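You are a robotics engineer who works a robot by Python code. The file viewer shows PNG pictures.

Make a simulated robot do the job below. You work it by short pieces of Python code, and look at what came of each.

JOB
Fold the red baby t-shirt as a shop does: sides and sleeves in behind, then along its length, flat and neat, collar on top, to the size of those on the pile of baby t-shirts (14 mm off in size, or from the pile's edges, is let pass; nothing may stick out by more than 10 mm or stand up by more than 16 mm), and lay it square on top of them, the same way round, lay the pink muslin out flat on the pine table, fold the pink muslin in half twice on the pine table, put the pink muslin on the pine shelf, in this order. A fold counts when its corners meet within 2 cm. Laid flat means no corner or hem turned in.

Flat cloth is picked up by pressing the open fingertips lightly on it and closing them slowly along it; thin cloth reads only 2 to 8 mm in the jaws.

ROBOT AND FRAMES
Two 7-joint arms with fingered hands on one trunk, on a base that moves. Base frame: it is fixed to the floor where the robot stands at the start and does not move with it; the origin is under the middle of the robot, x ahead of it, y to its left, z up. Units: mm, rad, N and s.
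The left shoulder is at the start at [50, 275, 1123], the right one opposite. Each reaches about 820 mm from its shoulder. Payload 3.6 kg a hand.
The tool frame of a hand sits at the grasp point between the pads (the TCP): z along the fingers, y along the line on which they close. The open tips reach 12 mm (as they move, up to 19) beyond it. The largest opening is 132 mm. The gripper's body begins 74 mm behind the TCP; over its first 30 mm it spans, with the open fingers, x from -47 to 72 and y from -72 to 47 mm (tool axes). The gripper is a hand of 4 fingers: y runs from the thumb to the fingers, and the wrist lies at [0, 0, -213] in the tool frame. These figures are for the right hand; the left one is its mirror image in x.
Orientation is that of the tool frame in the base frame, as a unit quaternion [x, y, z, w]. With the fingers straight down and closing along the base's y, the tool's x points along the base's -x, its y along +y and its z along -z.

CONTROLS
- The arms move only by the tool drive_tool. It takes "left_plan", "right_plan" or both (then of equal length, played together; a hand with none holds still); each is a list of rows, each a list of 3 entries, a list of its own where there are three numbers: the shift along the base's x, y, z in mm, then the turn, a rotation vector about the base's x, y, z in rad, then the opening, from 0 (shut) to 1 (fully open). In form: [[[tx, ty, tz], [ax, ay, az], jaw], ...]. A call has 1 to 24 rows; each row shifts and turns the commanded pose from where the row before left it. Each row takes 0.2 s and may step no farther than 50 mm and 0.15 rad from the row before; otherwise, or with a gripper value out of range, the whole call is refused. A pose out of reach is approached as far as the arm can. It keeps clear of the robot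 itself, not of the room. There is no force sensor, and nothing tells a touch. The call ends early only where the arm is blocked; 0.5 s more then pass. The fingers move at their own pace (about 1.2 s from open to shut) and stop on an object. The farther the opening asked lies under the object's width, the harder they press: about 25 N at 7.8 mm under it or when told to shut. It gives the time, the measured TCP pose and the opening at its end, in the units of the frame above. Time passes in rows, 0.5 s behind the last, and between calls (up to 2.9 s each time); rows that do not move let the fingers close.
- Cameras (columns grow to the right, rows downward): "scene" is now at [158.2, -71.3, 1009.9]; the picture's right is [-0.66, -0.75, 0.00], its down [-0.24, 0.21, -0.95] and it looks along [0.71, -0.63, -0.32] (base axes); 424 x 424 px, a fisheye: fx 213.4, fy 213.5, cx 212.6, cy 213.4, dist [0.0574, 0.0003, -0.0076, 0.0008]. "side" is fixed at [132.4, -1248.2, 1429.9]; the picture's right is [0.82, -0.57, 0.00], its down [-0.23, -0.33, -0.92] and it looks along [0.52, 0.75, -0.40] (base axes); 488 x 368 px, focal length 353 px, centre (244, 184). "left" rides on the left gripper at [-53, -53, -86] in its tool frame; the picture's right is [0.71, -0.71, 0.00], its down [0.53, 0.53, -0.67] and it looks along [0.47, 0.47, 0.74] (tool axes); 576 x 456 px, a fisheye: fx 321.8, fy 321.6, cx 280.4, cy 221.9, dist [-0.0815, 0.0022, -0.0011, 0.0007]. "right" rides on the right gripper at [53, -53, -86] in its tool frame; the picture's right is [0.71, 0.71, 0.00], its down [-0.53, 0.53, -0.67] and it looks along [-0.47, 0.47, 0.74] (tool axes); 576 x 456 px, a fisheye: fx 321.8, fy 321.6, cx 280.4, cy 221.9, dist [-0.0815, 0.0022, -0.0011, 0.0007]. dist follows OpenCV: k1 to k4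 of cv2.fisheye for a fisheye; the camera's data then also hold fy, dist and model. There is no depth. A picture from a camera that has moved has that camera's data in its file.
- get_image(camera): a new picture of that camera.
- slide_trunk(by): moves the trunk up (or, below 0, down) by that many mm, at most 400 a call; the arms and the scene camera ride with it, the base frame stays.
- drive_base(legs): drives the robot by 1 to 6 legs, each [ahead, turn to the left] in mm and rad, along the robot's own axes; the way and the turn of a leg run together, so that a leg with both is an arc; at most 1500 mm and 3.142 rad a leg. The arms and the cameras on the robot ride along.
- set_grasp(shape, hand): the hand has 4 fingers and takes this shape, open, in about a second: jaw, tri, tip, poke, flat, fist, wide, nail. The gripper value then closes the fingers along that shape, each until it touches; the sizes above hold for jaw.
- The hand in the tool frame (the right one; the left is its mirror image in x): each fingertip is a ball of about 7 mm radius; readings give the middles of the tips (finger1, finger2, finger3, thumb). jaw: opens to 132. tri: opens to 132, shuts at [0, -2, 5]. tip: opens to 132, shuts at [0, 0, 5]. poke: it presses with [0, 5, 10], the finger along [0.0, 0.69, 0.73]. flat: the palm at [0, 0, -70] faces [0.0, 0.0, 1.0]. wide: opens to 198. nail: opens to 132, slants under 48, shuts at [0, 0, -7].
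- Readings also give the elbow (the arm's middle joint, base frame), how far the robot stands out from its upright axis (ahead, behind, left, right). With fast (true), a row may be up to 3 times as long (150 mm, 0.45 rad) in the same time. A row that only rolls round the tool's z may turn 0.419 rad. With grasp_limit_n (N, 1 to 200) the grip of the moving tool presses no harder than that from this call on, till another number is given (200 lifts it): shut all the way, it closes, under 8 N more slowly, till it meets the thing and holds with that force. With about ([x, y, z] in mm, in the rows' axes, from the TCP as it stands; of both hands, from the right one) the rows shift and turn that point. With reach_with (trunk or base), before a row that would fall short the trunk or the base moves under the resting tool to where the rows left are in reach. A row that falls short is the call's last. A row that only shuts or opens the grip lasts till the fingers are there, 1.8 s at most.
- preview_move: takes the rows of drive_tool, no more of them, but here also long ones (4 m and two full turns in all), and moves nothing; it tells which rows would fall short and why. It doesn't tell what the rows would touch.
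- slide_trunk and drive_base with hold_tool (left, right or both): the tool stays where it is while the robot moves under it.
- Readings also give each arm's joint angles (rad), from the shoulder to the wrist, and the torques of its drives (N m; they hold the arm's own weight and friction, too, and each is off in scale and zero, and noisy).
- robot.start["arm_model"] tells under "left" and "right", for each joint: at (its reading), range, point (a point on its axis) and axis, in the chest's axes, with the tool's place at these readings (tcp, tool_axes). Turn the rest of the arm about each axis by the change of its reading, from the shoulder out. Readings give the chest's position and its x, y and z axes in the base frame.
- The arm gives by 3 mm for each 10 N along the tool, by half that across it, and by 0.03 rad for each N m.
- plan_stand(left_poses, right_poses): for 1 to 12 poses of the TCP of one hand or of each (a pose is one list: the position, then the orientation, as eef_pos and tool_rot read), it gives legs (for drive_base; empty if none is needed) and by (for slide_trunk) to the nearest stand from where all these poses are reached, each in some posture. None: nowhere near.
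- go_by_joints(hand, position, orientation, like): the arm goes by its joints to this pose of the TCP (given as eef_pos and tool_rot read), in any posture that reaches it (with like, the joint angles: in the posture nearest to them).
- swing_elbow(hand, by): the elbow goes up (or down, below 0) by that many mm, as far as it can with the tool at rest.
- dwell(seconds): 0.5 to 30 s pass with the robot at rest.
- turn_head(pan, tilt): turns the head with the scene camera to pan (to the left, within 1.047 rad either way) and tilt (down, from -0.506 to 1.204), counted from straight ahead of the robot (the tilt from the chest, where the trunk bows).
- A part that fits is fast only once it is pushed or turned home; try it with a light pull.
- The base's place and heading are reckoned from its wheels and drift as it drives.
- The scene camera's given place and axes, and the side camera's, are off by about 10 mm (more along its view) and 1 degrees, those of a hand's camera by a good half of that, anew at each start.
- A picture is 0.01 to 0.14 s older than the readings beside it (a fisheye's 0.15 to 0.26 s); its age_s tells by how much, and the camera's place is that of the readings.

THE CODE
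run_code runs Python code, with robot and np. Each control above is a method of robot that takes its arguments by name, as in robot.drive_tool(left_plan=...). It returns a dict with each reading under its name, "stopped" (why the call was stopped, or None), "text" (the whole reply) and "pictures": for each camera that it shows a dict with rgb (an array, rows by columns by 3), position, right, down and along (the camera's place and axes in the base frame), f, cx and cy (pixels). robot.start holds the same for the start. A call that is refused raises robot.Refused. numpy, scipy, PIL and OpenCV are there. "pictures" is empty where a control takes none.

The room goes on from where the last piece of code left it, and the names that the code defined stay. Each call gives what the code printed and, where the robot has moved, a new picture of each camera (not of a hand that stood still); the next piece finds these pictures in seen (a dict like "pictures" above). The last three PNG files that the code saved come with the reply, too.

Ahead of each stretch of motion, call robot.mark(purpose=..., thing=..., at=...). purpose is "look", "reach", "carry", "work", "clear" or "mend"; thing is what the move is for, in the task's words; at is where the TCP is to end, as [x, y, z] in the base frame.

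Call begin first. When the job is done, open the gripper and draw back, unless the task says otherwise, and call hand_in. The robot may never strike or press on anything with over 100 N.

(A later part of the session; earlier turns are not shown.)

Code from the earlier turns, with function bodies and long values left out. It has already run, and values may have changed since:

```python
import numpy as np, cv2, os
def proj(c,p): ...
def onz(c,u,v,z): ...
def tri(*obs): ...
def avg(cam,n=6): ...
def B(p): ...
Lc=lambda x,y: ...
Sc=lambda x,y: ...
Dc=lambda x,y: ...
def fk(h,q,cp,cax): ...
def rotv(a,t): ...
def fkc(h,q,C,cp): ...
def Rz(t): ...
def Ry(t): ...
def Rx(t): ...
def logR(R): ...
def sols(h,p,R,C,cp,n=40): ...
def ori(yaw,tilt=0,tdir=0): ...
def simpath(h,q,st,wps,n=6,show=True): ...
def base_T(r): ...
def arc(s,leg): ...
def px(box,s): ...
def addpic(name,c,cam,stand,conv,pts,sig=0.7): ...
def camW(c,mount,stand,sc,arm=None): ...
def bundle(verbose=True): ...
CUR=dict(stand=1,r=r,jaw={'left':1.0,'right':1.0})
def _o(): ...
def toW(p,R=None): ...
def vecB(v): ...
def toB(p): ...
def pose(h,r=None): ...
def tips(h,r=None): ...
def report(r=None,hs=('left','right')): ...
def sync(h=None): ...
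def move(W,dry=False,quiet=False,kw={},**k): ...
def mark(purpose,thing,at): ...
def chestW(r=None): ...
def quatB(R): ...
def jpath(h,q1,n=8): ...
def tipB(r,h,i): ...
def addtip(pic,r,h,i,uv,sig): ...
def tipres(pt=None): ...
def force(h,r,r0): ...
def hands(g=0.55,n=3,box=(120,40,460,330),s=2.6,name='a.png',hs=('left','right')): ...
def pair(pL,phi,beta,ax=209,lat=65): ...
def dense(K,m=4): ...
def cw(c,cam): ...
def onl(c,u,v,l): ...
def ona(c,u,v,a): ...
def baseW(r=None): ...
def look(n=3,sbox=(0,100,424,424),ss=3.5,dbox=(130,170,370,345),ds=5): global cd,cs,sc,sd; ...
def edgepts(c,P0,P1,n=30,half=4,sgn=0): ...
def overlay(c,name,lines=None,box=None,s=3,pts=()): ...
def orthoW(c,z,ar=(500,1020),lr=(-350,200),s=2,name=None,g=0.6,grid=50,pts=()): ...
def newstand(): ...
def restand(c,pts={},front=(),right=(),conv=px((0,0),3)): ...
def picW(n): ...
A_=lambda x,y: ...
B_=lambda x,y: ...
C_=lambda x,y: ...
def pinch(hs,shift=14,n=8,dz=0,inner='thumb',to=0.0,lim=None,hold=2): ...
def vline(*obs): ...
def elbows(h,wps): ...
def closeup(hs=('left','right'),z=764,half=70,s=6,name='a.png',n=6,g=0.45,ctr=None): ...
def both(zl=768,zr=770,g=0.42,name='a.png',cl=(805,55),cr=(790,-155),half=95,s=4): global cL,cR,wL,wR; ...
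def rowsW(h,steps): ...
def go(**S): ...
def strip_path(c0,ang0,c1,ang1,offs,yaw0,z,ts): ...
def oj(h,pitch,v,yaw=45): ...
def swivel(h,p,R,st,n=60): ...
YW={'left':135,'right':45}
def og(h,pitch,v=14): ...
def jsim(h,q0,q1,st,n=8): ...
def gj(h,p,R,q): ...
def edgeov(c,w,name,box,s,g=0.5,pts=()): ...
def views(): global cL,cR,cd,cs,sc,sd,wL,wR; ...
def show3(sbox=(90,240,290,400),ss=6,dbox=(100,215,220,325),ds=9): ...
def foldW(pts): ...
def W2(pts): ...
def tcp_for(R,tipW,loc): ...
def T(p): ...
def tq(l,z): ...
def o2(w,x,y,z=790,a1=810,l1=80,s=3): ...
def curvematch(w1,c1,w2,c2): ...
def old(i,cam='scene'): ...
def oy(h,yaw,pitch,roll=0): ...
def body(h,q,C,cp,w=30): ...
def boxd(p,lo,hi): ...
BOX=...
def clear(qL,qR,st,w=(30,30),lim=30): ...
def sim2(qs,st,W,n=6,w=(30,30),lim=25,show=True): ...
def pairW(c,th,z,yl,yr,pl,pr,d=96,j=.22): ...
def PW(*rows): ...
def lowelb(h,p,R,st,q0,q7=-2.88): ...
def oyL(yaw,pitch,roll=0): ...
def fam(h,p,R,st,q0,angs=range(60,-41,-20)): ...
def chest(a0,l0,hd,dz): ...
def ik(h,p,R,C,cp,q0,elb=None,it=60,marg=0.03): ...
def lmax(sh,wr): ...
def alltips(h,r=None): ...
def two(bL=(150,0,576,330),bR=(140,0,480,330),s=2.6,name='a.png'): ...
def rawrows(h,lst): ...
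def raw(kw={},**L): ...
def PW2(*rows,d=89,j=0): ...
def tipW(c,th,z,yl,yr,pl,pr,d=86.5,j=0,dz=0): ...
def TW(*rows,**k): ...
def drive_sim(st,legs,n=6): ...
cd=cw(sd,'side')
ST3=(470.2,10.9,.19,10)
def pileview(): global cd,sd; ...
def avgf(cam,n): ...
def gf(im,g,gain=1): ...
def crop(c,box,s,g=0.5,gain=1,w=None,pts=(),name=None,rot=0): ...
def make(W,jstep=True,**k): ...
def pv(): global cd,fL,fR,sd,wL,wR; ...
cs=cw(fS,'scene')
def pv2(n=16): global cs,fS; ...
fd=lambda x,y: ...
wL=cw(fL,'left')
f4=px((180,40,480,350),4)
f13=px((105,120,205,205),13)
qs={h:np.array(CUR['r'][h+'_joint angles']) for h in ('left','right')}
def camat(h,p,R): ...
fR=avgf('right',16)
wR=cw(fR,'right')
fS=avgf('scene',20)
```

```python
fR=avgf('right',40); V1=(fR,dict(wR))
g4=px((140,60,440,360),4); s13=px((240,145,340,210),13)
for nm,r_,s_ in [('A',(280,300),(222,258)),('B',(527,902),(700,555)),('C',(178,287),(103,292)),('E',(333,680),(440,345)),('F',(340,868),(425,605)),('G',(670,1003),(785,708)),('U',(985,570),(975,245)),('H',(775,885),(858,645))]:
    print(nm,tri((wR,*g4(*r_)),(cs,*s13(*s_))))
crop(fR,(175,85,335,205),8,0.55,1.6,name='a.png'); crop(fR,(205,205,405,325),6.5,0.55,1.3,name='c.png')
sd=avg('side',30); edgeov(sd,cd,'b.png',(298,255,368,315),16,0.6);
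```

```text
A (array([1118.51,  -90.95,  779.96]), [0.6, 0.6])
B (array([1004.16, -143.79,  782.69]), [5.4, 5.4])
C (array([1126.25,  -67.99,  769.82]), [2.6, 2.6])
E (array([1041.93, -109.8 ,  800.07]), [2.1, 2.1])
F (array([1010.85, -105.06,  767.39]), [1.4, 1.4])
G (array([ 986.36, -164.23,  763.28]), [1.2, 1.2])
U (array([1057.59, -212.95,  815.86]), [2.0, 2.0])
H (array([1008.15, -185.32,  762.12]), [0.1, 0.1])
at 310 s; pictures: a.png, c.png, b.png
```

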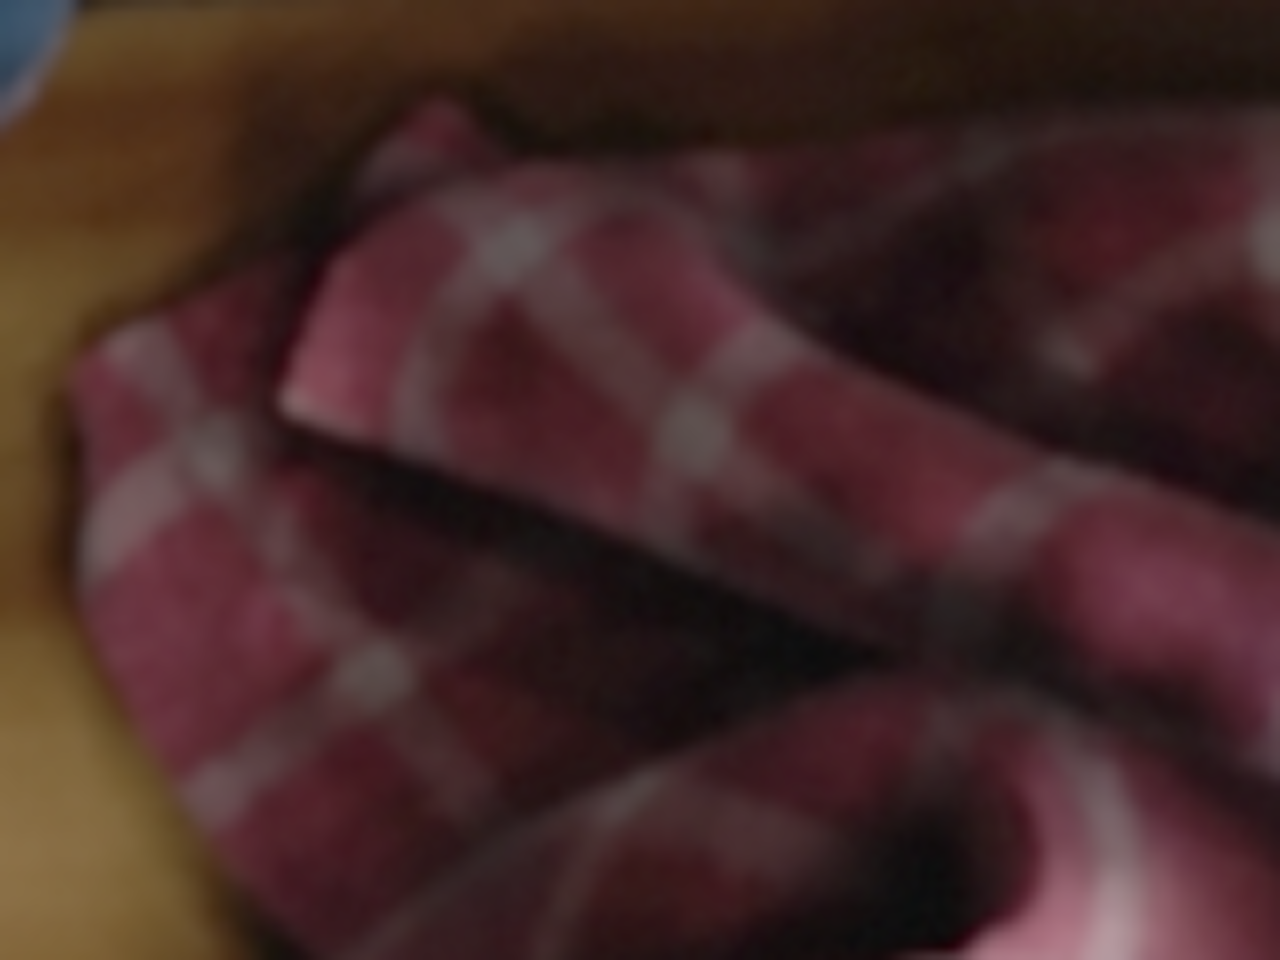

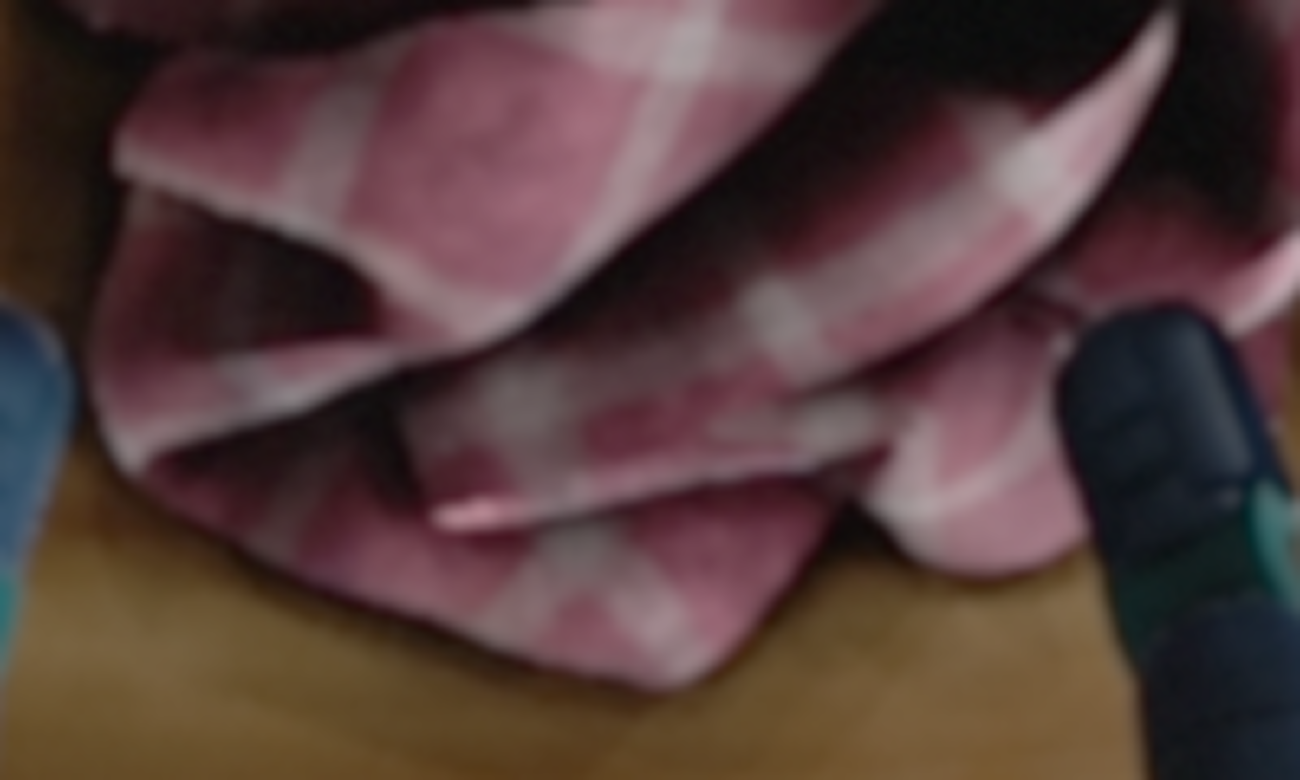

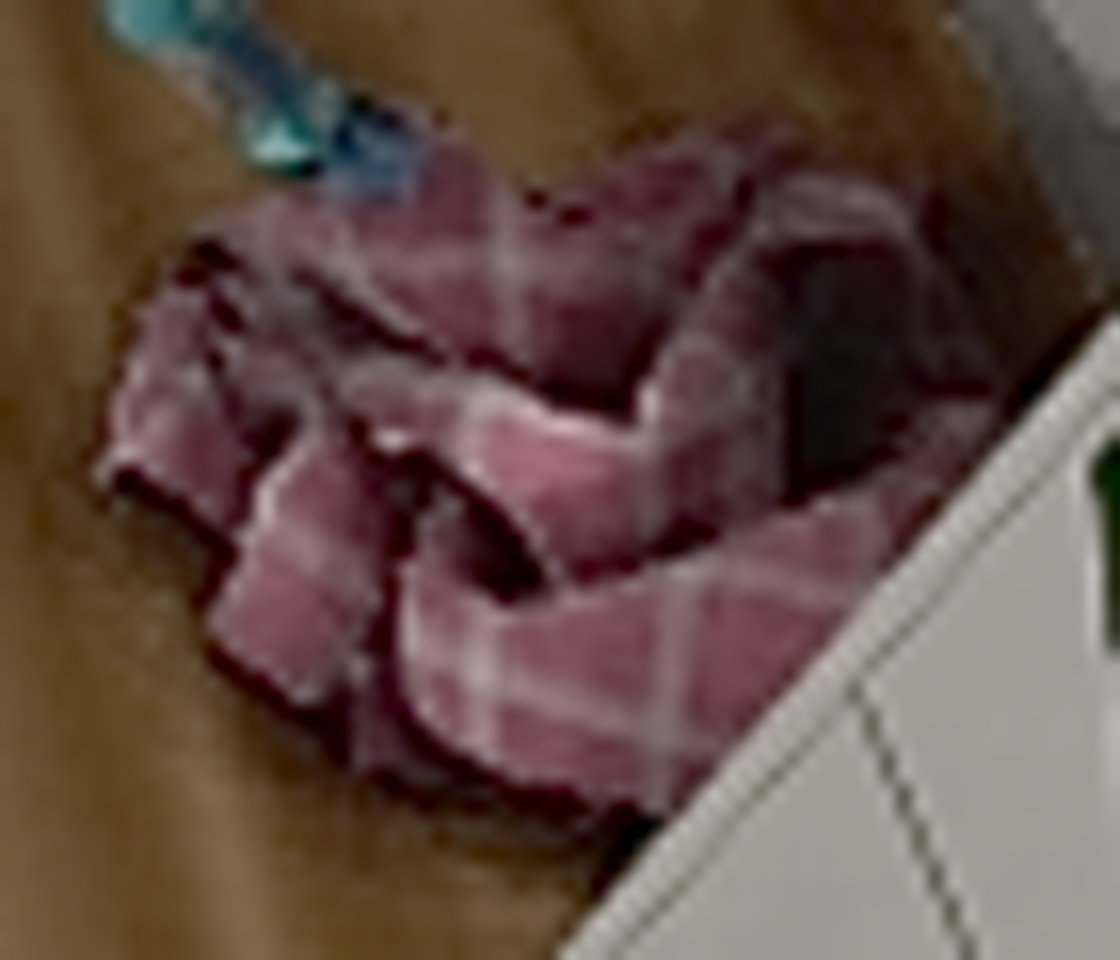

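```python
qs={h:np.array(CUR['r'][h+'_joint angles']) for h in ('left','right')}
for dz in (10,-60):
  st=(470.2,10.9,.19,dz)
  for yaw,pit,roll in [(10,80,0),(10,80,-45),(10,70,-45)]:
    R=oy('right',yaw,pit,roll); print('dz',dz,yaw,pit,roll,'y',R[:,1].round(2))
    sim2(qs,st,{'right':[((1075,-110,850),oy('right',yaw,55,(roll-90)/2),.3),((1100,-82,810),R,.2),((1102,-82,773),R,.2)]},n=8,lim=40)
```

```text
dz 10 10 80 0 y [-0.81  0.58 -0.12]
r [1075. -110.  850.] err 0 elb [ 847. -393. 1089.] wr [ 953. -131. 1026.] [ 1.24  0.98 -1.34  1.81  0.83 -1.14 -1.84]
      {'Lup-wallL': 29, 'Rfore-shelf': 16, 'Rhand-shelf': 24, 'Rfore-brR': 28}
r [1100.  -82.  810.] err 0 elb [ 871. -301. 1059.] wr [1063.  -88. 1022.] [ 1.26  0.66 -1.2   1.17  1.28 -1.33 -1.57]
      {'Rfore-shelf': 4, 'Rfore-brR': -3, 'Rhand-shelf': 24, 'Lup-wallL': 29, 'Rfore-poster': 37, 'Rup-poster': 38, 'Rfing-table': 36, 'Rup-shelf': 38}
r [1102.  -82.  773.] err 0 elb [ 868. -292. 1040.] wr [1065.  -88.  985.] [ 1.22  0.61 -1.22  1.1   1.25 -1.27 -1.6 ]
      {'Rfore-brR': 4, 'Rfore-shelf': 15, 'Rfing-table': -1, 'Lup-wallL': 29, 'Rhand-shelf': 40, 'Rup-shelf': 40}
dz 10 10 80 -45 y [-0.97 -0.17 -0.17]
r [1075. -110.  850.] err 0 elb [ 850. -389. 1107.] wr [ 953. -131. 1026.] [ 1.31  0.99 -1.45  1.81  0.85 -1.09 -2.18]
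      {'Lup-wallL': 29, 'Rfore-shelf': 12, 'Rhand-shelf': 25, 'Rfore-brR': 27}
r [1100.  -82.  810.] err 0 elb [ 875. -300. 1082.] wr [1063.  -88. 1022.] [ 1.34  0.68 -1.37  1.18  1.4  -1.24 -2.33]
      {'Rfore-shelf': -9, 'Rfore-brR': -12, 'Rhand-shelf': 24, 'Lup-wallL': 29, 'Rfore-poster': 35, 'Rcam-wallB': 15, 'Rup-poster': 35, 'Rup-shelf': 27, 'Rfing-table': 35, 'Rfing-wallB': 38}
r [1102.  -82.  773.] err 0 elb [ 873. -291. 1061.] wr [1065.  -88.  985.] [ 1.29  0.63 -1.39  1.1   1.37 -1.18 -2.36]
      {'Rfore-brR': -5, 'Rfore-shelf': 1, 'Rcam-wallB': 13, 'Rfing-table': -2, 'Rup-shelf': 27, 'Lup-wallL': 29, 'Rfing-wallB': 36, 'Rup-poster': 38, 'Rhand-shelf': 40}
dz 10 10 70 -45 y [-0.93 -0.16 -0.34]
r [1075. -110.  850.] err 0 elb [ 850. -389. 1107.] wr [ 953. -131. 1026.] [ 1.31  0.99 -1.45  1.81  0.85 -1.09 -2.18]
      {'Lup-wallL': 29, 'Rfore-shelf': 12, 'Rhand-shelf': 25, 'Rfore-brR': 27}
r [1100.  -82.  810.] err 0 elb [ 869. -328. 1079.] wr [1027.  -94. 1012.] [ 1.3   0.76 -1.38  1.39  1.19 -1.14 -2.14]
      {'Rfore-shelf': 4, 'Rfore-brR': 3, 'Rhand-shelf': 28, 'Lup-wallL': 29, 'Rfore-poster': 36, 'Rup-poster': 36, 'Rfing-table': 31, 'Rcam-wallB': 33}
r [1102.  -82.  773.] err 0 elb [ 868. -319. 1059.] wr [1029.  -94.  975.] [ 1.25  0.71 -1.4   1.32  1.15 -1.08 -2.15]
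      {'Rfore-brR': 9, 'Rfore-shelf': 11, 'Rfing-table': -6, 'Lup-wallL': 29, 'Rcam-wallB': 31, 'Rup-poster': 37, 'Rfore-poster': 39}
dz -60 10 80 0 y [-0.81  0.58 -0.12]
r [1075. -110.  850.] err 0 elb [ 846. -398. 1058.] wr [ 953. -131. 1026.] [ 1.35  1.04 -1.29  1.86  0.98 -1.22 -1.89]
      {'Lup-table': 2, 'Lfing-pile': 14, 'Lfore-table': 16, 'Lup-wallL': 29, 'Rfore-shelf': 23, 'Rhand-shelf': 26, 'Rfore-brR': 31}
r [1100.  -82.  810.] err 0 elb [ 876. -309. 1030.] wr [1063.  -88. 1022.] [ 1.37  0.72 -1.2   1.24  1.37 -1.43 -1.55]
      {'Lup-table': 2, 'Lfing-pile': 14, 'Lfore-table': 16, 'Rfore-shelf': 16, 'Rfore-brR': 7, 'Rhand-shelf': 24, 'Lup-wallL': 29, 'Rfore-poster': 34, 'Rup-poster': 33, 'Rfing-table': 36}
r [1102.  -82.  773.] err 0 elb [ 874. -304. 1011.] wr [1065.  -88.  985.] [ 1.32  0.69 -1.22  1.2   1.34 -1.37 -1.57]
      {'Lup-table': 2, 'Rfore-brR': 14, 'Lfing-pile': 14, 'Lfore-table': 16, 'Rfing-table': -1, 'Lup-wallL': 29, 'Rfore-shelf': 31, 'Rup-poster': 34, 'Rhand-shelf': 40, 'Rfore-poster': 40}
dz -60 10 80 -45 y [-0.97 -0.17 -0.17]
r [1075. -110.  850.] err 0 elb [ 846. -396. 1075.] wr [ 953. -131. 1026.] [ 1.43  1.05 -1.39  1.86  1.01 -1.17 -2.24]
      {'Lup-table': 2, 'Lfing-pile': 14, 'Lfore-table': 16, 'Lup-wallL': 29, 'Rfore-shelf': 20, 'Rhand-shelf': 26, 'Rfore-brR': 29}
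r [1100.  -82.  810.] err 0 elb [ 877. -308. 1050.] wr [1063.  -88. 1022.] [ 1.45  0.74 -1.34  1.24  1.47 -1.35 -2.33]
      {'Lup-table': 2, 'Rfore-shelf': 8, 'Lfing-pile': 14, 'Rfore-brR': -1, 'Lfore-table': 16, 'Rhand-shelf': 24, 'Lup-wallL': 29, 'Rfore-poster': 33, 'Rcam-wallB': 15, 'Rup-poster': 32, 'Rfing-table': 35, 'Rfing-wallB': 38, 'Rup-shelf': 38}
r [1102.  -82.  773.] err 0 elb [ 877. -303. 1031.] wr [1065.  -88.  985.] [ 1.4   0.71 -1.36  1.2   1.44 -1.29 -2.34]
      {'Lup-table': 2, 'Rfore-brR': 5, 'Lfing-pile': 14, 'Rcam-wallB': 13, 'Lfore-table': 16, 'Rfore-shelf': 20, 'Rfing-table': -2, 'Lup-wallL': 29, 'Rup-poster': 33, 'Rfing-wallB': 36, 'Rfore-poster': 39, 'Rhand-shelf': 40}
dz -60 10 70 -45 y [-0.93 -0.16 -0.34]
r [1075. -110.  850.] err 0 elb [ 846. -396. 1075.] wr [ 953. -131. 1026.] [ 1.43  1.05 -1.39  1.86  1.01 -1.17 -2.24]
      {'Lup-table': 2, 'Lfing-pile': 14, 'Lfore-table': 16, 'Lup-wallL': 29, 'Rfore-shelf': 20, 'Rhand-shelf': 26, 'Rfore-brR': 29}
r [1100.  -82.  810.] err 0 elb [ 871. -335. 1048.] wr [1027.  -94. 1012.] [ 1.41  0.83 -1.34  1.45  1.29 -1.24 -2.15]
      {'Lup-table': 2, 'Lfing-pile': 14, 'Lfore-table': 16, 'Rfore-shelf': 16, 'Rfore-brR': 13, 'Rhand-shelf': 28, 'Lup-wallL': 29, 'Rfore-poster': 34, 'Rup-poster': 34, 'Rfing-table': 31, 'Rcam-wallB': 33}
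r [1102.  -82.  773.] err 0 elb [ 871. -331. 1029.] wr [1029.  -94.  975.] [ 1.36  0.79 -1.37  1.41  1.24 -1.18 -2.15]
      {'Lup-table': 2, 'Lfing-pile': 14, 'Lfore-table': 16, 'Rfore-brR': 19, 'Rfing-table': -6, 'Rfore-shelf': 27, 'Lup-wallL': 29, 'Rcam-wallB': 31, 'Rfore-poster': 34, 'Rup-poster': 34}
at 310 s; pictures: none, as the robot has not moved
```

```python
RA=oy('right',0,54,-90)
WR=[((1095,-103,825),RA,.35),((1118,-103,785),RA,.35)]
sim2(qs,ST3,{'right':WR},n=8,lim=35)
WL=[((1010,280,910),oy('left',-5,35),None),((930,255,930),oy('left',-12,38),None)]
sim2(qs,ST3,{'left':WL},n=8,lim=35);
```

```text
r [1095. -103.  825.] err 0 elb [ 864. -353. 1100.] wr [ 968. -103.  999.] [ 1.35  0.87 -1.54  1.67  0.81 -1.12 -2.37]
      {'Lup-wallL': 29, 'Rfore-shelf': 16, 'Rfore-brR': 30}
r [1118. -103.  785.] err 0 elb [ 866. -337. 1075.] wr [ 991. -103.  959.] [ 1.29  0.79 -1.56  1.5   0.78 -1.02 -2.41]
      {'Rfore-shelf': 20, 'Lup-wallL': 29, 'Rfing-table': 1, 'Rfore-brR': 33}
l [1010.  280.  910.] err 0 elb [620. 390. 864.] wr [ 835.  295. 1033.] [ 0.56  0.29 -0.28  1.93  0.24 -1.37  2.66]
      {'Lup-wallL': 8, 'Lfore-wallL': 22}
l [930. 255. 930.] err 0 elb [596. 401. 854.] wr [ 764.  290. 1062.] [ 0.48  0.32 -0.28  2.23  0.35 -1.6   2.65]
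      {'Lup-wallL': -3, 'Lfore-wallL': 11, 'Lup-table': 35}
at 310 s; pictures: none, as the robot has not moved
```

```python
RA=oy('right',0,50,-90)
WR=[((1092,-103,822),RA,.35),((1117,-103,787),RA,.35),((1090,-103,825),oy('right',0,45,-90),0),((950,-100,900),oy('right',5,45,-90),0)]
sim2(qs,ST3,{'right':WR},n=8,lim=35)
WL=[((1060,255,910),oy('left',-3,33),None),((990,185,925),oy('left',-8,35),None),((930,120,925),oy('left',-18,35),None)]
sim2(qs,ST3,{'left':WL},n=8,lim=35);
```

```text
r [1092. -103.  822.] err 0 elb [ 862. -356. 1093.] wr [ 954. -103.  986.] [ 1.32  0.87 -1.55  1.72  0.69 -1.14 -2.29]
      {'Lup-wallL': 29, 'Rfore-shelf': 28}
r [1117. -103.  787.] err 0 elb [ 865. -341. 1071.] wr [ 979. -103.  951.] [ 1.28  0.79 -1.57  1.55  0.66 -1.04 -2.33]
      {'Rfing-table': 2, 'Lup-wallL': 29, 'Rfore-shelf': 31}
r [1090. -103.  825.] err 0 elb [ 861. -359. 1087.] wr [ 938. -103.  977.] [ 1.3   0.87 -1.56  1.77  0.55 -1.18 -2.21]
      {'Rfing-table': 22, 'Lup-wallL': 29}
r [ 950. -100.  900.] err 0 elb [ 851. -388. 1126.] wr [ 798. -113. 1052.] [ 1.39  1.01 -1.52  2.38  0.6  -1.54 -2.04]
      {'Lup-wallL': 29}
l [1060.  255.  910.] err 0 elb [652. 362. 878.] wr [ 880.  265. 1027.] [ 0.66  0.2  -0.31  1.73  0.14 -1.26  2.7 ]
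      {'Lup-wallL': 31}
l [990. 185. 925.] err 0 elb [636. 339. 861.] wr [ 816.  210. 1048.] [ 0.6   0.13 -0.42  1.99  0.09 -1.49  2.74]
      {'Lcam-brL': 15, 'Lcam-shelf': 30}
l [930. 120. 925.] err 0 elb [618. 324. 847.] wr [ 763.  175. 1048.] [ 0.54  0.09 -0.56  2.15  0.1  -1.55  2.71]
      {'Lcam-shelf': 30, 'Lcam-brL': 34, 'Lup-table': 27}
at 310 s; pictures: none, as the robot has not moved
```

```python
WL=[((1055,255,905),oy('left',-3,33),None),((975,195,910),oy('left',-6,35),None),((915,130,915),oy('left',-16,35),None)]
sim2(qs,ST3,{'left':WL},n=8,lim=35)
```

```text
l [1055.  255.  905.] err 0 elb [646. 362. 874.] wr [ 875.  265. 1022.] [ 0.64  0.2  -0.32  1.74  0.13 -1.26  2.7 ]
      {'Lup-wallL': 30}
l [975. 195. 910.] err 0 elb [617. 342. 849.] wr [ 800.  214. 1033.] [ 0.53  0.14 -0.44  2.04  0.04 -1.48  2.75]
      {'Lcam-brL': 32, 'Lup-table': 29}
l [915. 130. 915.] err 0 elb [600. 327. 837.] wr [ 746.  179. 1038.] [ 0.47  0.11 -0.58  2.2   0.05 -1.56  2.73]
      {'Lup-table': 17, 'Lfore-table': 31}
at 310 s; pictures: none, as the robot has not moved
```

```python
mark('reach','pink muslin',(1117,-103,787))
move({'right':[((1092,-103,822),RA,.35)]},step=30)
fR=avgf('right',16); wR=cw(fR,'right'); V2=(fR,dict(wR)); crop(fR,(120,30,460,370),3.6,0.55,2,w=wR,pts=[(1118.5,-91,780),(1126,-68,770),(1042,-110,800)],name='c.png');
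```

```text
t 311.9 stopped None
right tcp [1091.  -103.1  822.4] z [ 0.64 -0.   -0.77] y [-0.55 -0.71 -0.45] w 46.2 elb [ 865. -357. 1093.] q [ 1.33  0.89 -1.54  1.74  0.69 -1.15 -2.29]
    tips [[0.2, 26.9, 4.7], [-0.1, -29.9, 3.9]] tq [13.6   5.01  6.43  0.28 -0.44  0.04  0.02]
at 312 s; pictures: scene, right, side, c.png
```

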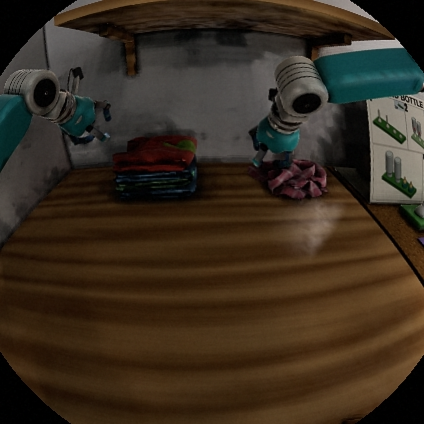

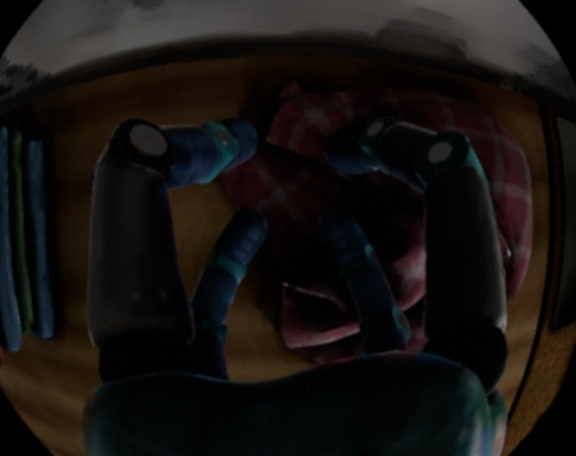

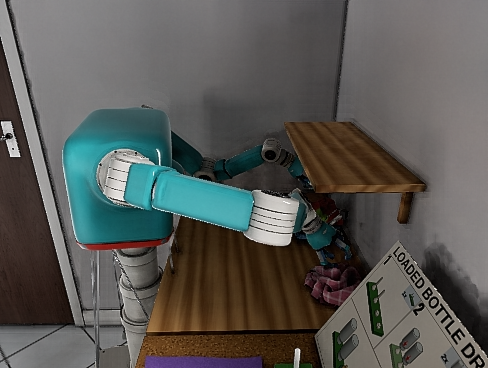

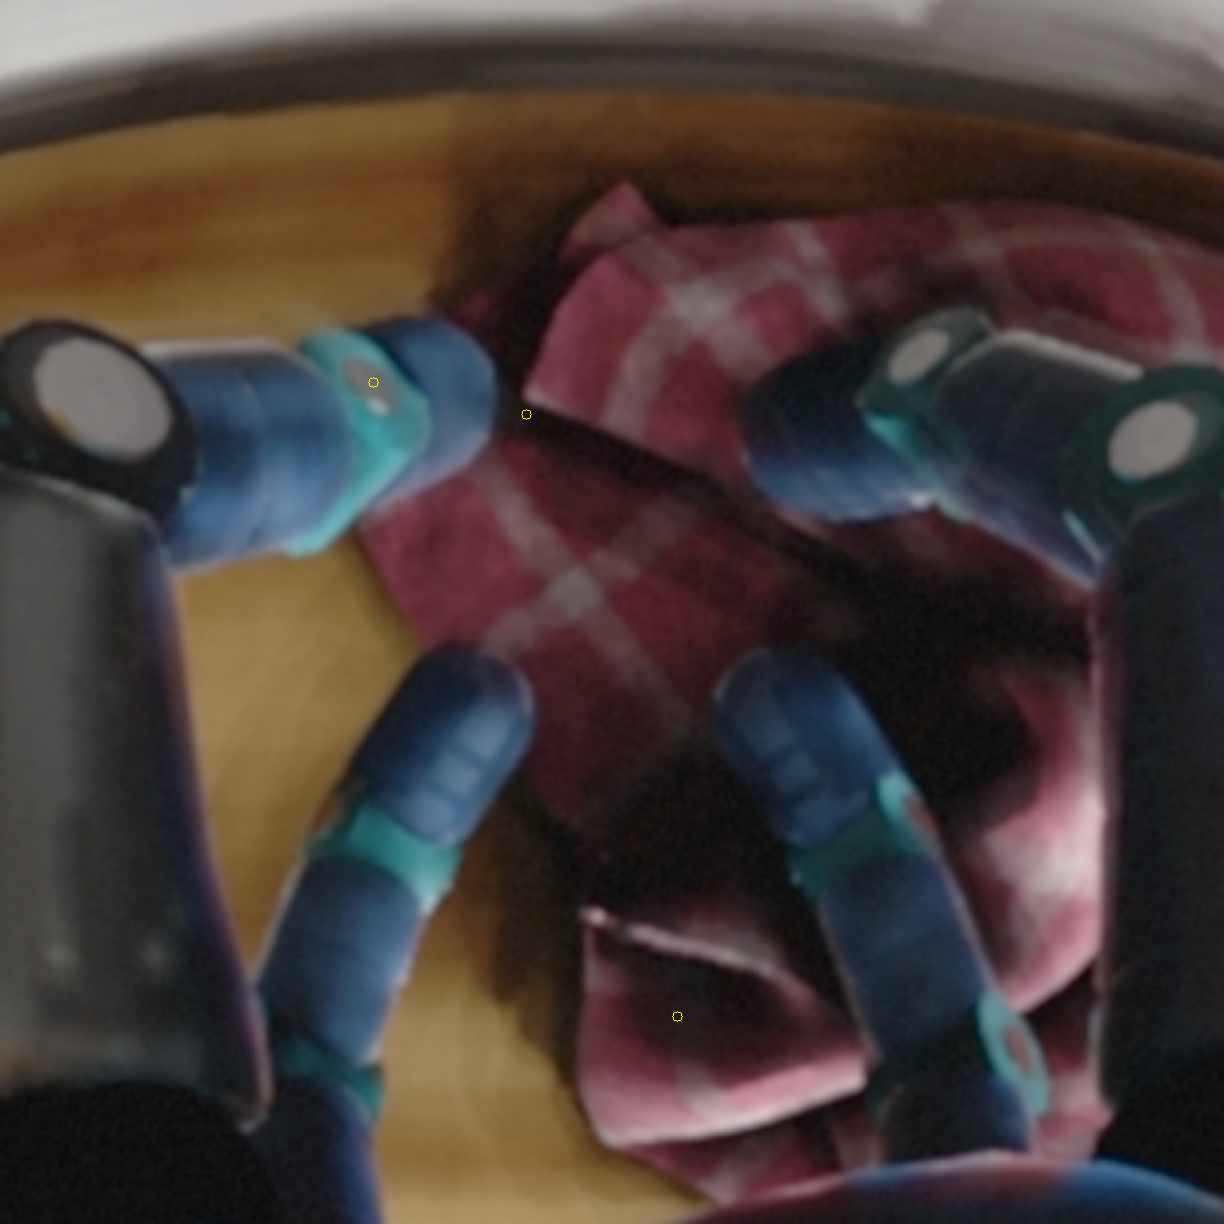

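```python
h36=px((120,30,460,370),3.6); g8=px((175,85,335,205),8)
for nm,a_,b_ in [('A',(283,405),(528,400)),('cross',(515,250),(705,305)),('stripe end',(420,452),(620,437)),('far tip',(440,100),(626,183)),('low cross',(372,678),(572,592)),('hem2',(335,258),(572,278))]:
    print(nm,tri((V1[1],*g8(*a_)),(V2[1],*h36(*b_))))
```

```text
A (array([1120.95,  -90.34,  775.37]), [0.9, 0.9])
cross (array([1131.72, -114.24,  786.83]), [0.9, 0.9])
stripe end (array([1116.51, -103.6 ,  771.76]), [0.6, 0.6])
far tip (array([1153.13, -104.44,  780.07]), [0.7, 0.7])
low cross (array([1095.41,  -97.52,  761.9 ]), [0.4, 0.4])
hem2 (array([1136.94,  -95.76,  778.9 ]), [2.3, 2.3])
at 312 s; pictures: none, as the robot has not moved
```

```python
mark('reach','pink muslin',(1125,-101,778))
move({'right':[((1103,-100,792),RA,None),((1110,-100,788),RA,None),((1123,-100,787.5),RA,None)]},step=12,quiet=True)
raw(right=[((1124,-100,785),RA,.27),((1125,-100,782.5),RA,.18),((1125,-100,780),RA,.09),((1125,-100,778),RA,0),((1125,-100,778),RA,0)])
print(np.round(alltips('right')))
fR=avgf('right',12); wR=cw(fR,'right'); crop(fR,(120,30,460,370),3.6,0.55,2,name='c.png');
```

```text
t 315.4 stopped None
right tcp [1122.8  -99.8  780. ] z [ 0.64 -0.01 -0.77] y [-0.55 -0.71 -0.45] w 0.0 elb [ 867. -334. 1066.] q [ 1.28  0.78 -1.56  1.51  0.66 -1.03 -2.33]
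    tips [[0.1, 8.8, 5.5], [0.1, -8.1, 5.8]] tq [11.73  4.46  5.02 -0.04  0.07  0.08  0.06]
[[1132. -105.  779.]
 [1122. -106.  772.]
 [1122.  -93.  772.]
 [1131.  -94.  779.]]
at 316 s; pictures: scene, right, side, c.png
```

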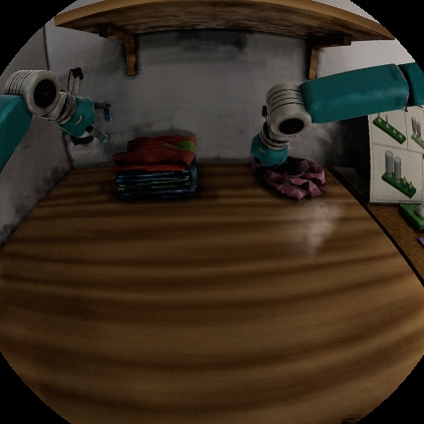

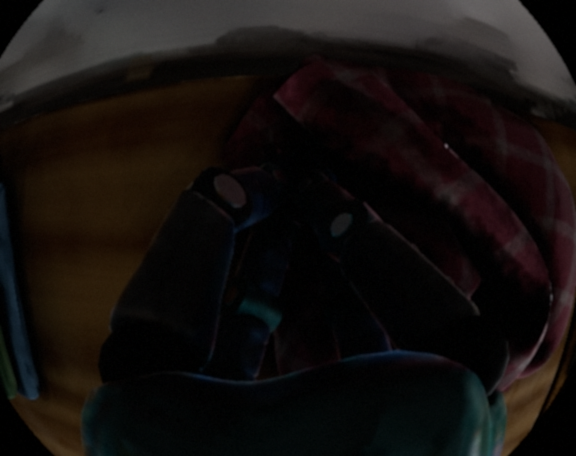

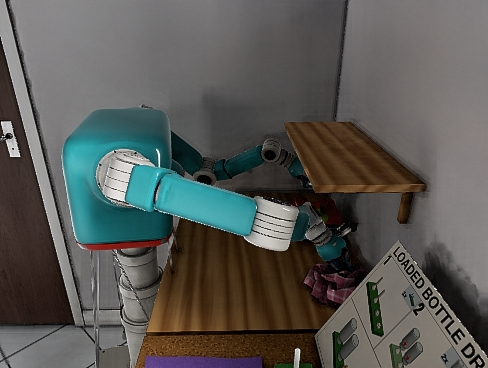

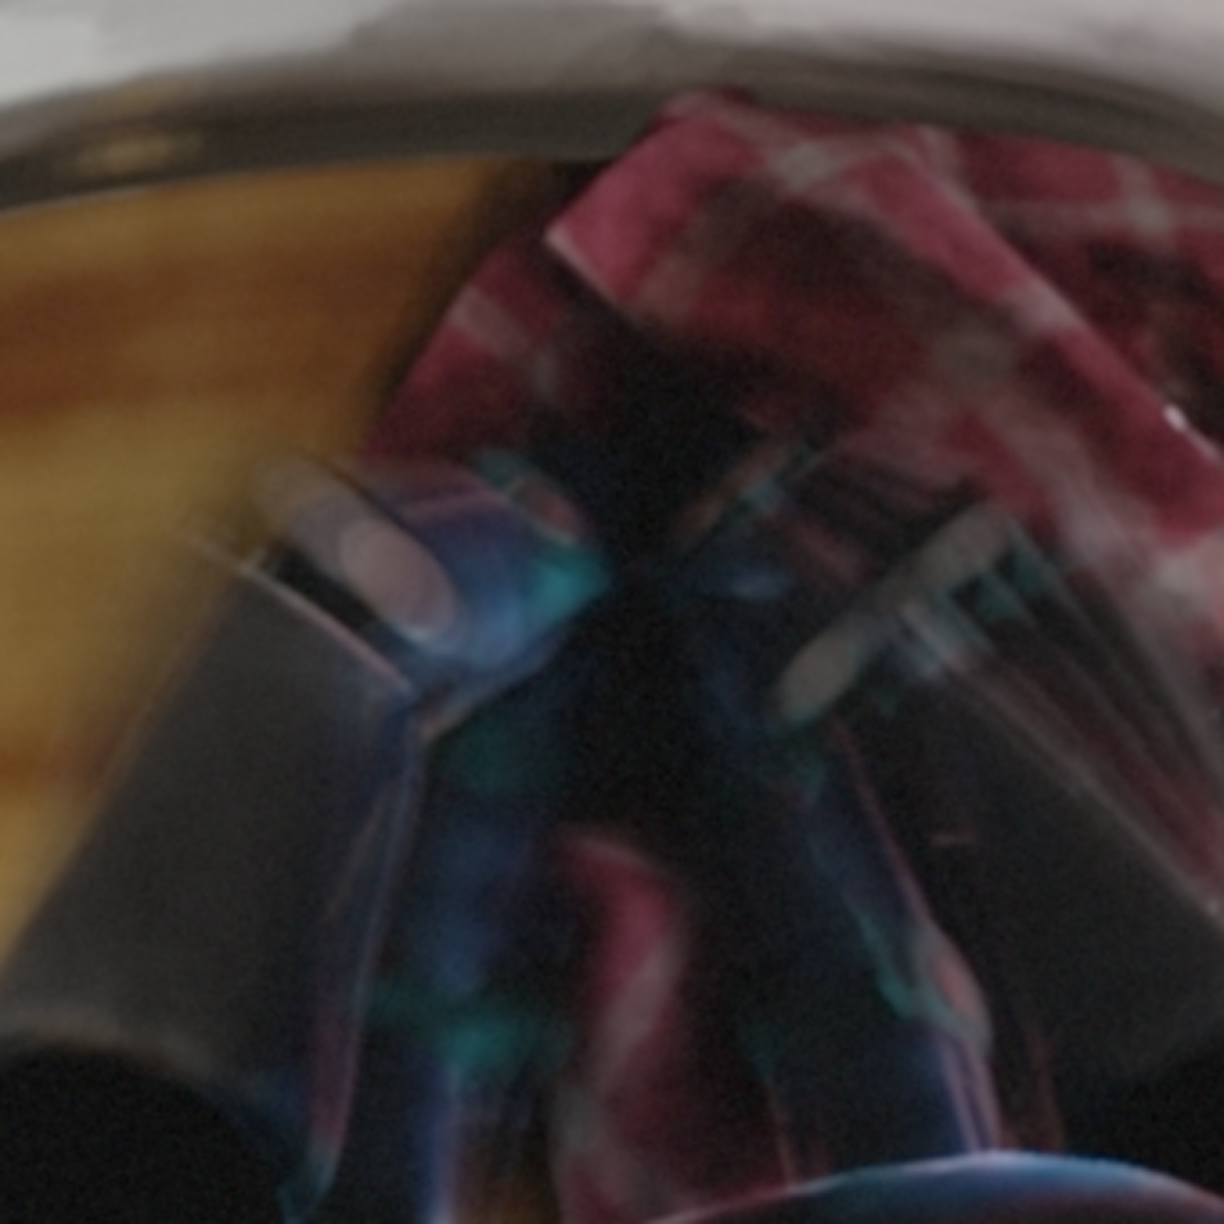

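```python
fR=avgf('right',30); wR=cw(fR,'right'); V3=(fR,dict(wR)); crop(fR,(140,30,440,380),3.6,0.5,3.5,name='c.png')
fS=avgf('scene',20); crop(fS,(240,135,340,210),13,0.55,1.5,name='b.png'); print(CUR['r']['right_fingertips'],CUR['r']['text'][:900])
```

```text
[[8.1, -0.6, 6.5], [0.1, 8.8, 5.5], [-8.8, -0.5, 5.1], [0.1, -8.1, 5.8]] t: 315.4
left_eef_pos: [1067.6, -383.2, 891.9]
left_tool_rot: [-0.064, 0.874, -0.315, 0.365]
left_gripper_width: 46.5
left_shape: jaw
left_fingertips: [[-29.3, -0.2, 5.5], [-0.3, 29.6, 4.3], [30.4, -0.4, 5.7], [-0.2, -29.9, 5.2]]
left_joint angles: [0.719, 0.225, -0.278, 1.548, 0.173, -1.117, 2.658]
left_joint torques: [12.13, 1.74, 2.13, 3.69, -0.18, 0.52, 0.02]
left_elbow: [758.9, -68.9, 889.1]
right_eef_pos: [870.3, -718.1, 780.0]
right_tool_rot: [0.721, -0.603, 0.34, -0.029]
right_gripper_width: 0.0
right_shape: jaw
right_fingertips: [[8.1, -0.6, 6.5], [0.1, 8.8, 5.5], [-8.8, -0.5, 5.1], [0.1, -8.1, 5.8]]
right_joint angles: [1.279, 0.784, -1.562, 1.515, 0.66, -1.031, -2.335]
right_joint torques: [11.73, 4.46, 5.02, -0.04, 0.07, 0.08, 0.06]
right_elbow: [527.1, -766.0, 1066.1]
right joints allow a turn about the tool's z of: [5.76, -1.396]
trunk travel left (down, up): [-386.0, 290.0
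at 323 s; pictures: c.png, b.png
```

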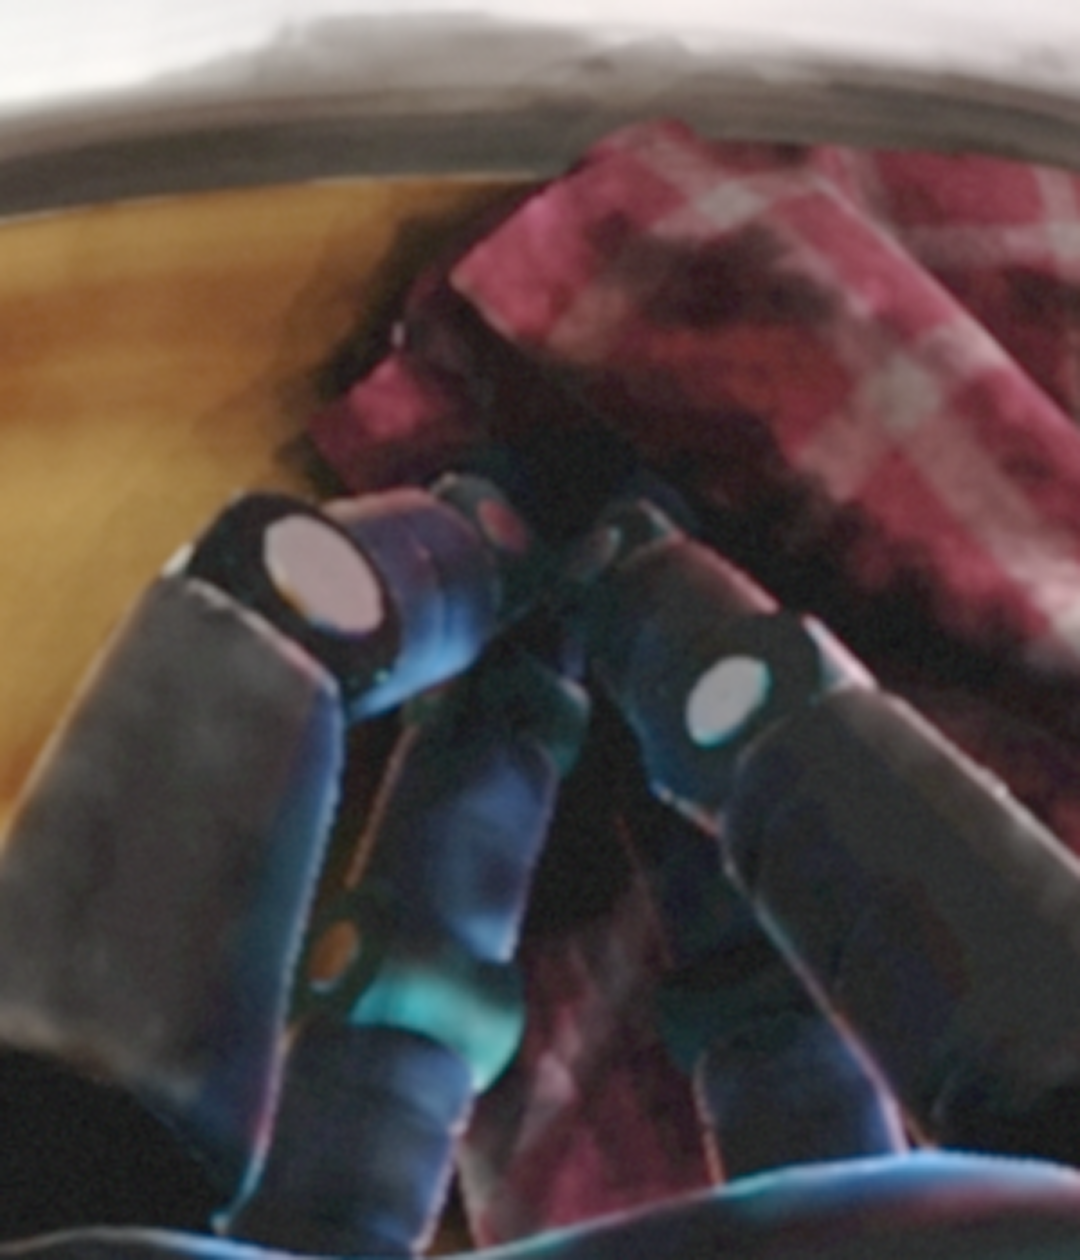

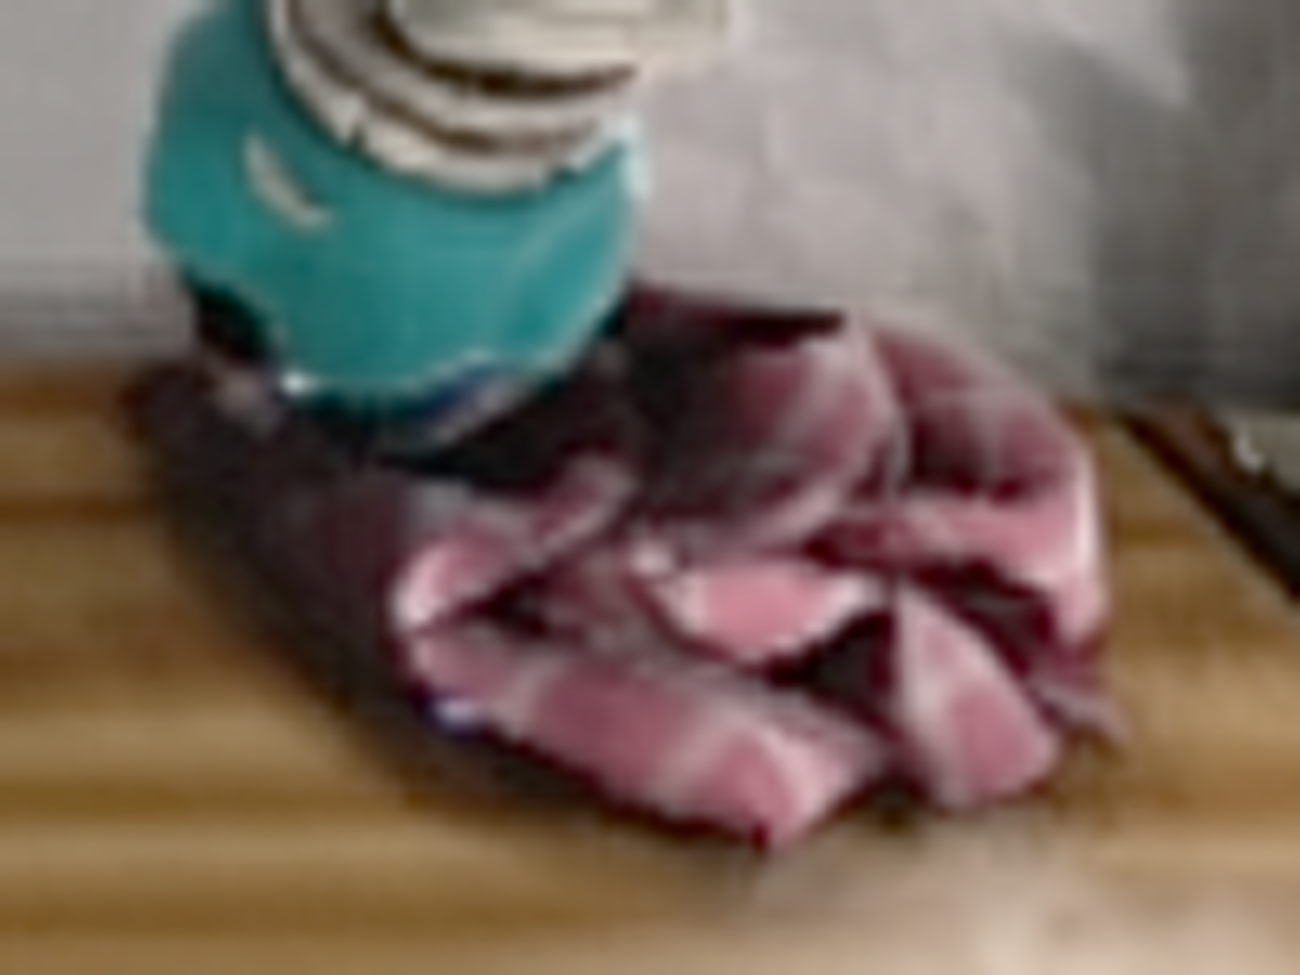

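```python
mark('carry','pink muslin',(1100,-90,812))
move({'right':[((1100,-90,812),RA,None)]},step=12)
print(CUR['r']['right_fingertips'])
fR=avgf('right',16); wR=cw(fR,'right'); V4=(fR,dict(wR)); crop(fR,(140,30,540,380),3.2,0.5,2.5,name='c.png')
fS=avgf('scene',16); crop(fS,(240,135,340,210),13,0.55,1.5,name='b.png');
```

```text
t 324.7 stopped None
right tcp [1100.3  -91.6  815.8] z [ 0.64 -0.   -0.76] y [-0.54 -0.7  -0.46] w 0.0 elb [ 868. -343. 1087.] q [ 1.33  0.84 -1.54  1.67  0.68 -1.14 -2.29]
    tips [[-0.2, 6.9, 7.0], [-0.2, -5.5, 7.0]] tq [14.65  4.1   6.54 -0.21 -0.24 -0.01 -0.04]
[[6.6, 0.2, 6.7], [-0.2, 6.9, 7.0], [-7.3, 0.0, 7.5], [-0.2, -5.5, 7.0]]
at 328 s; pictures: scene, right, side, c.png, b.png
```

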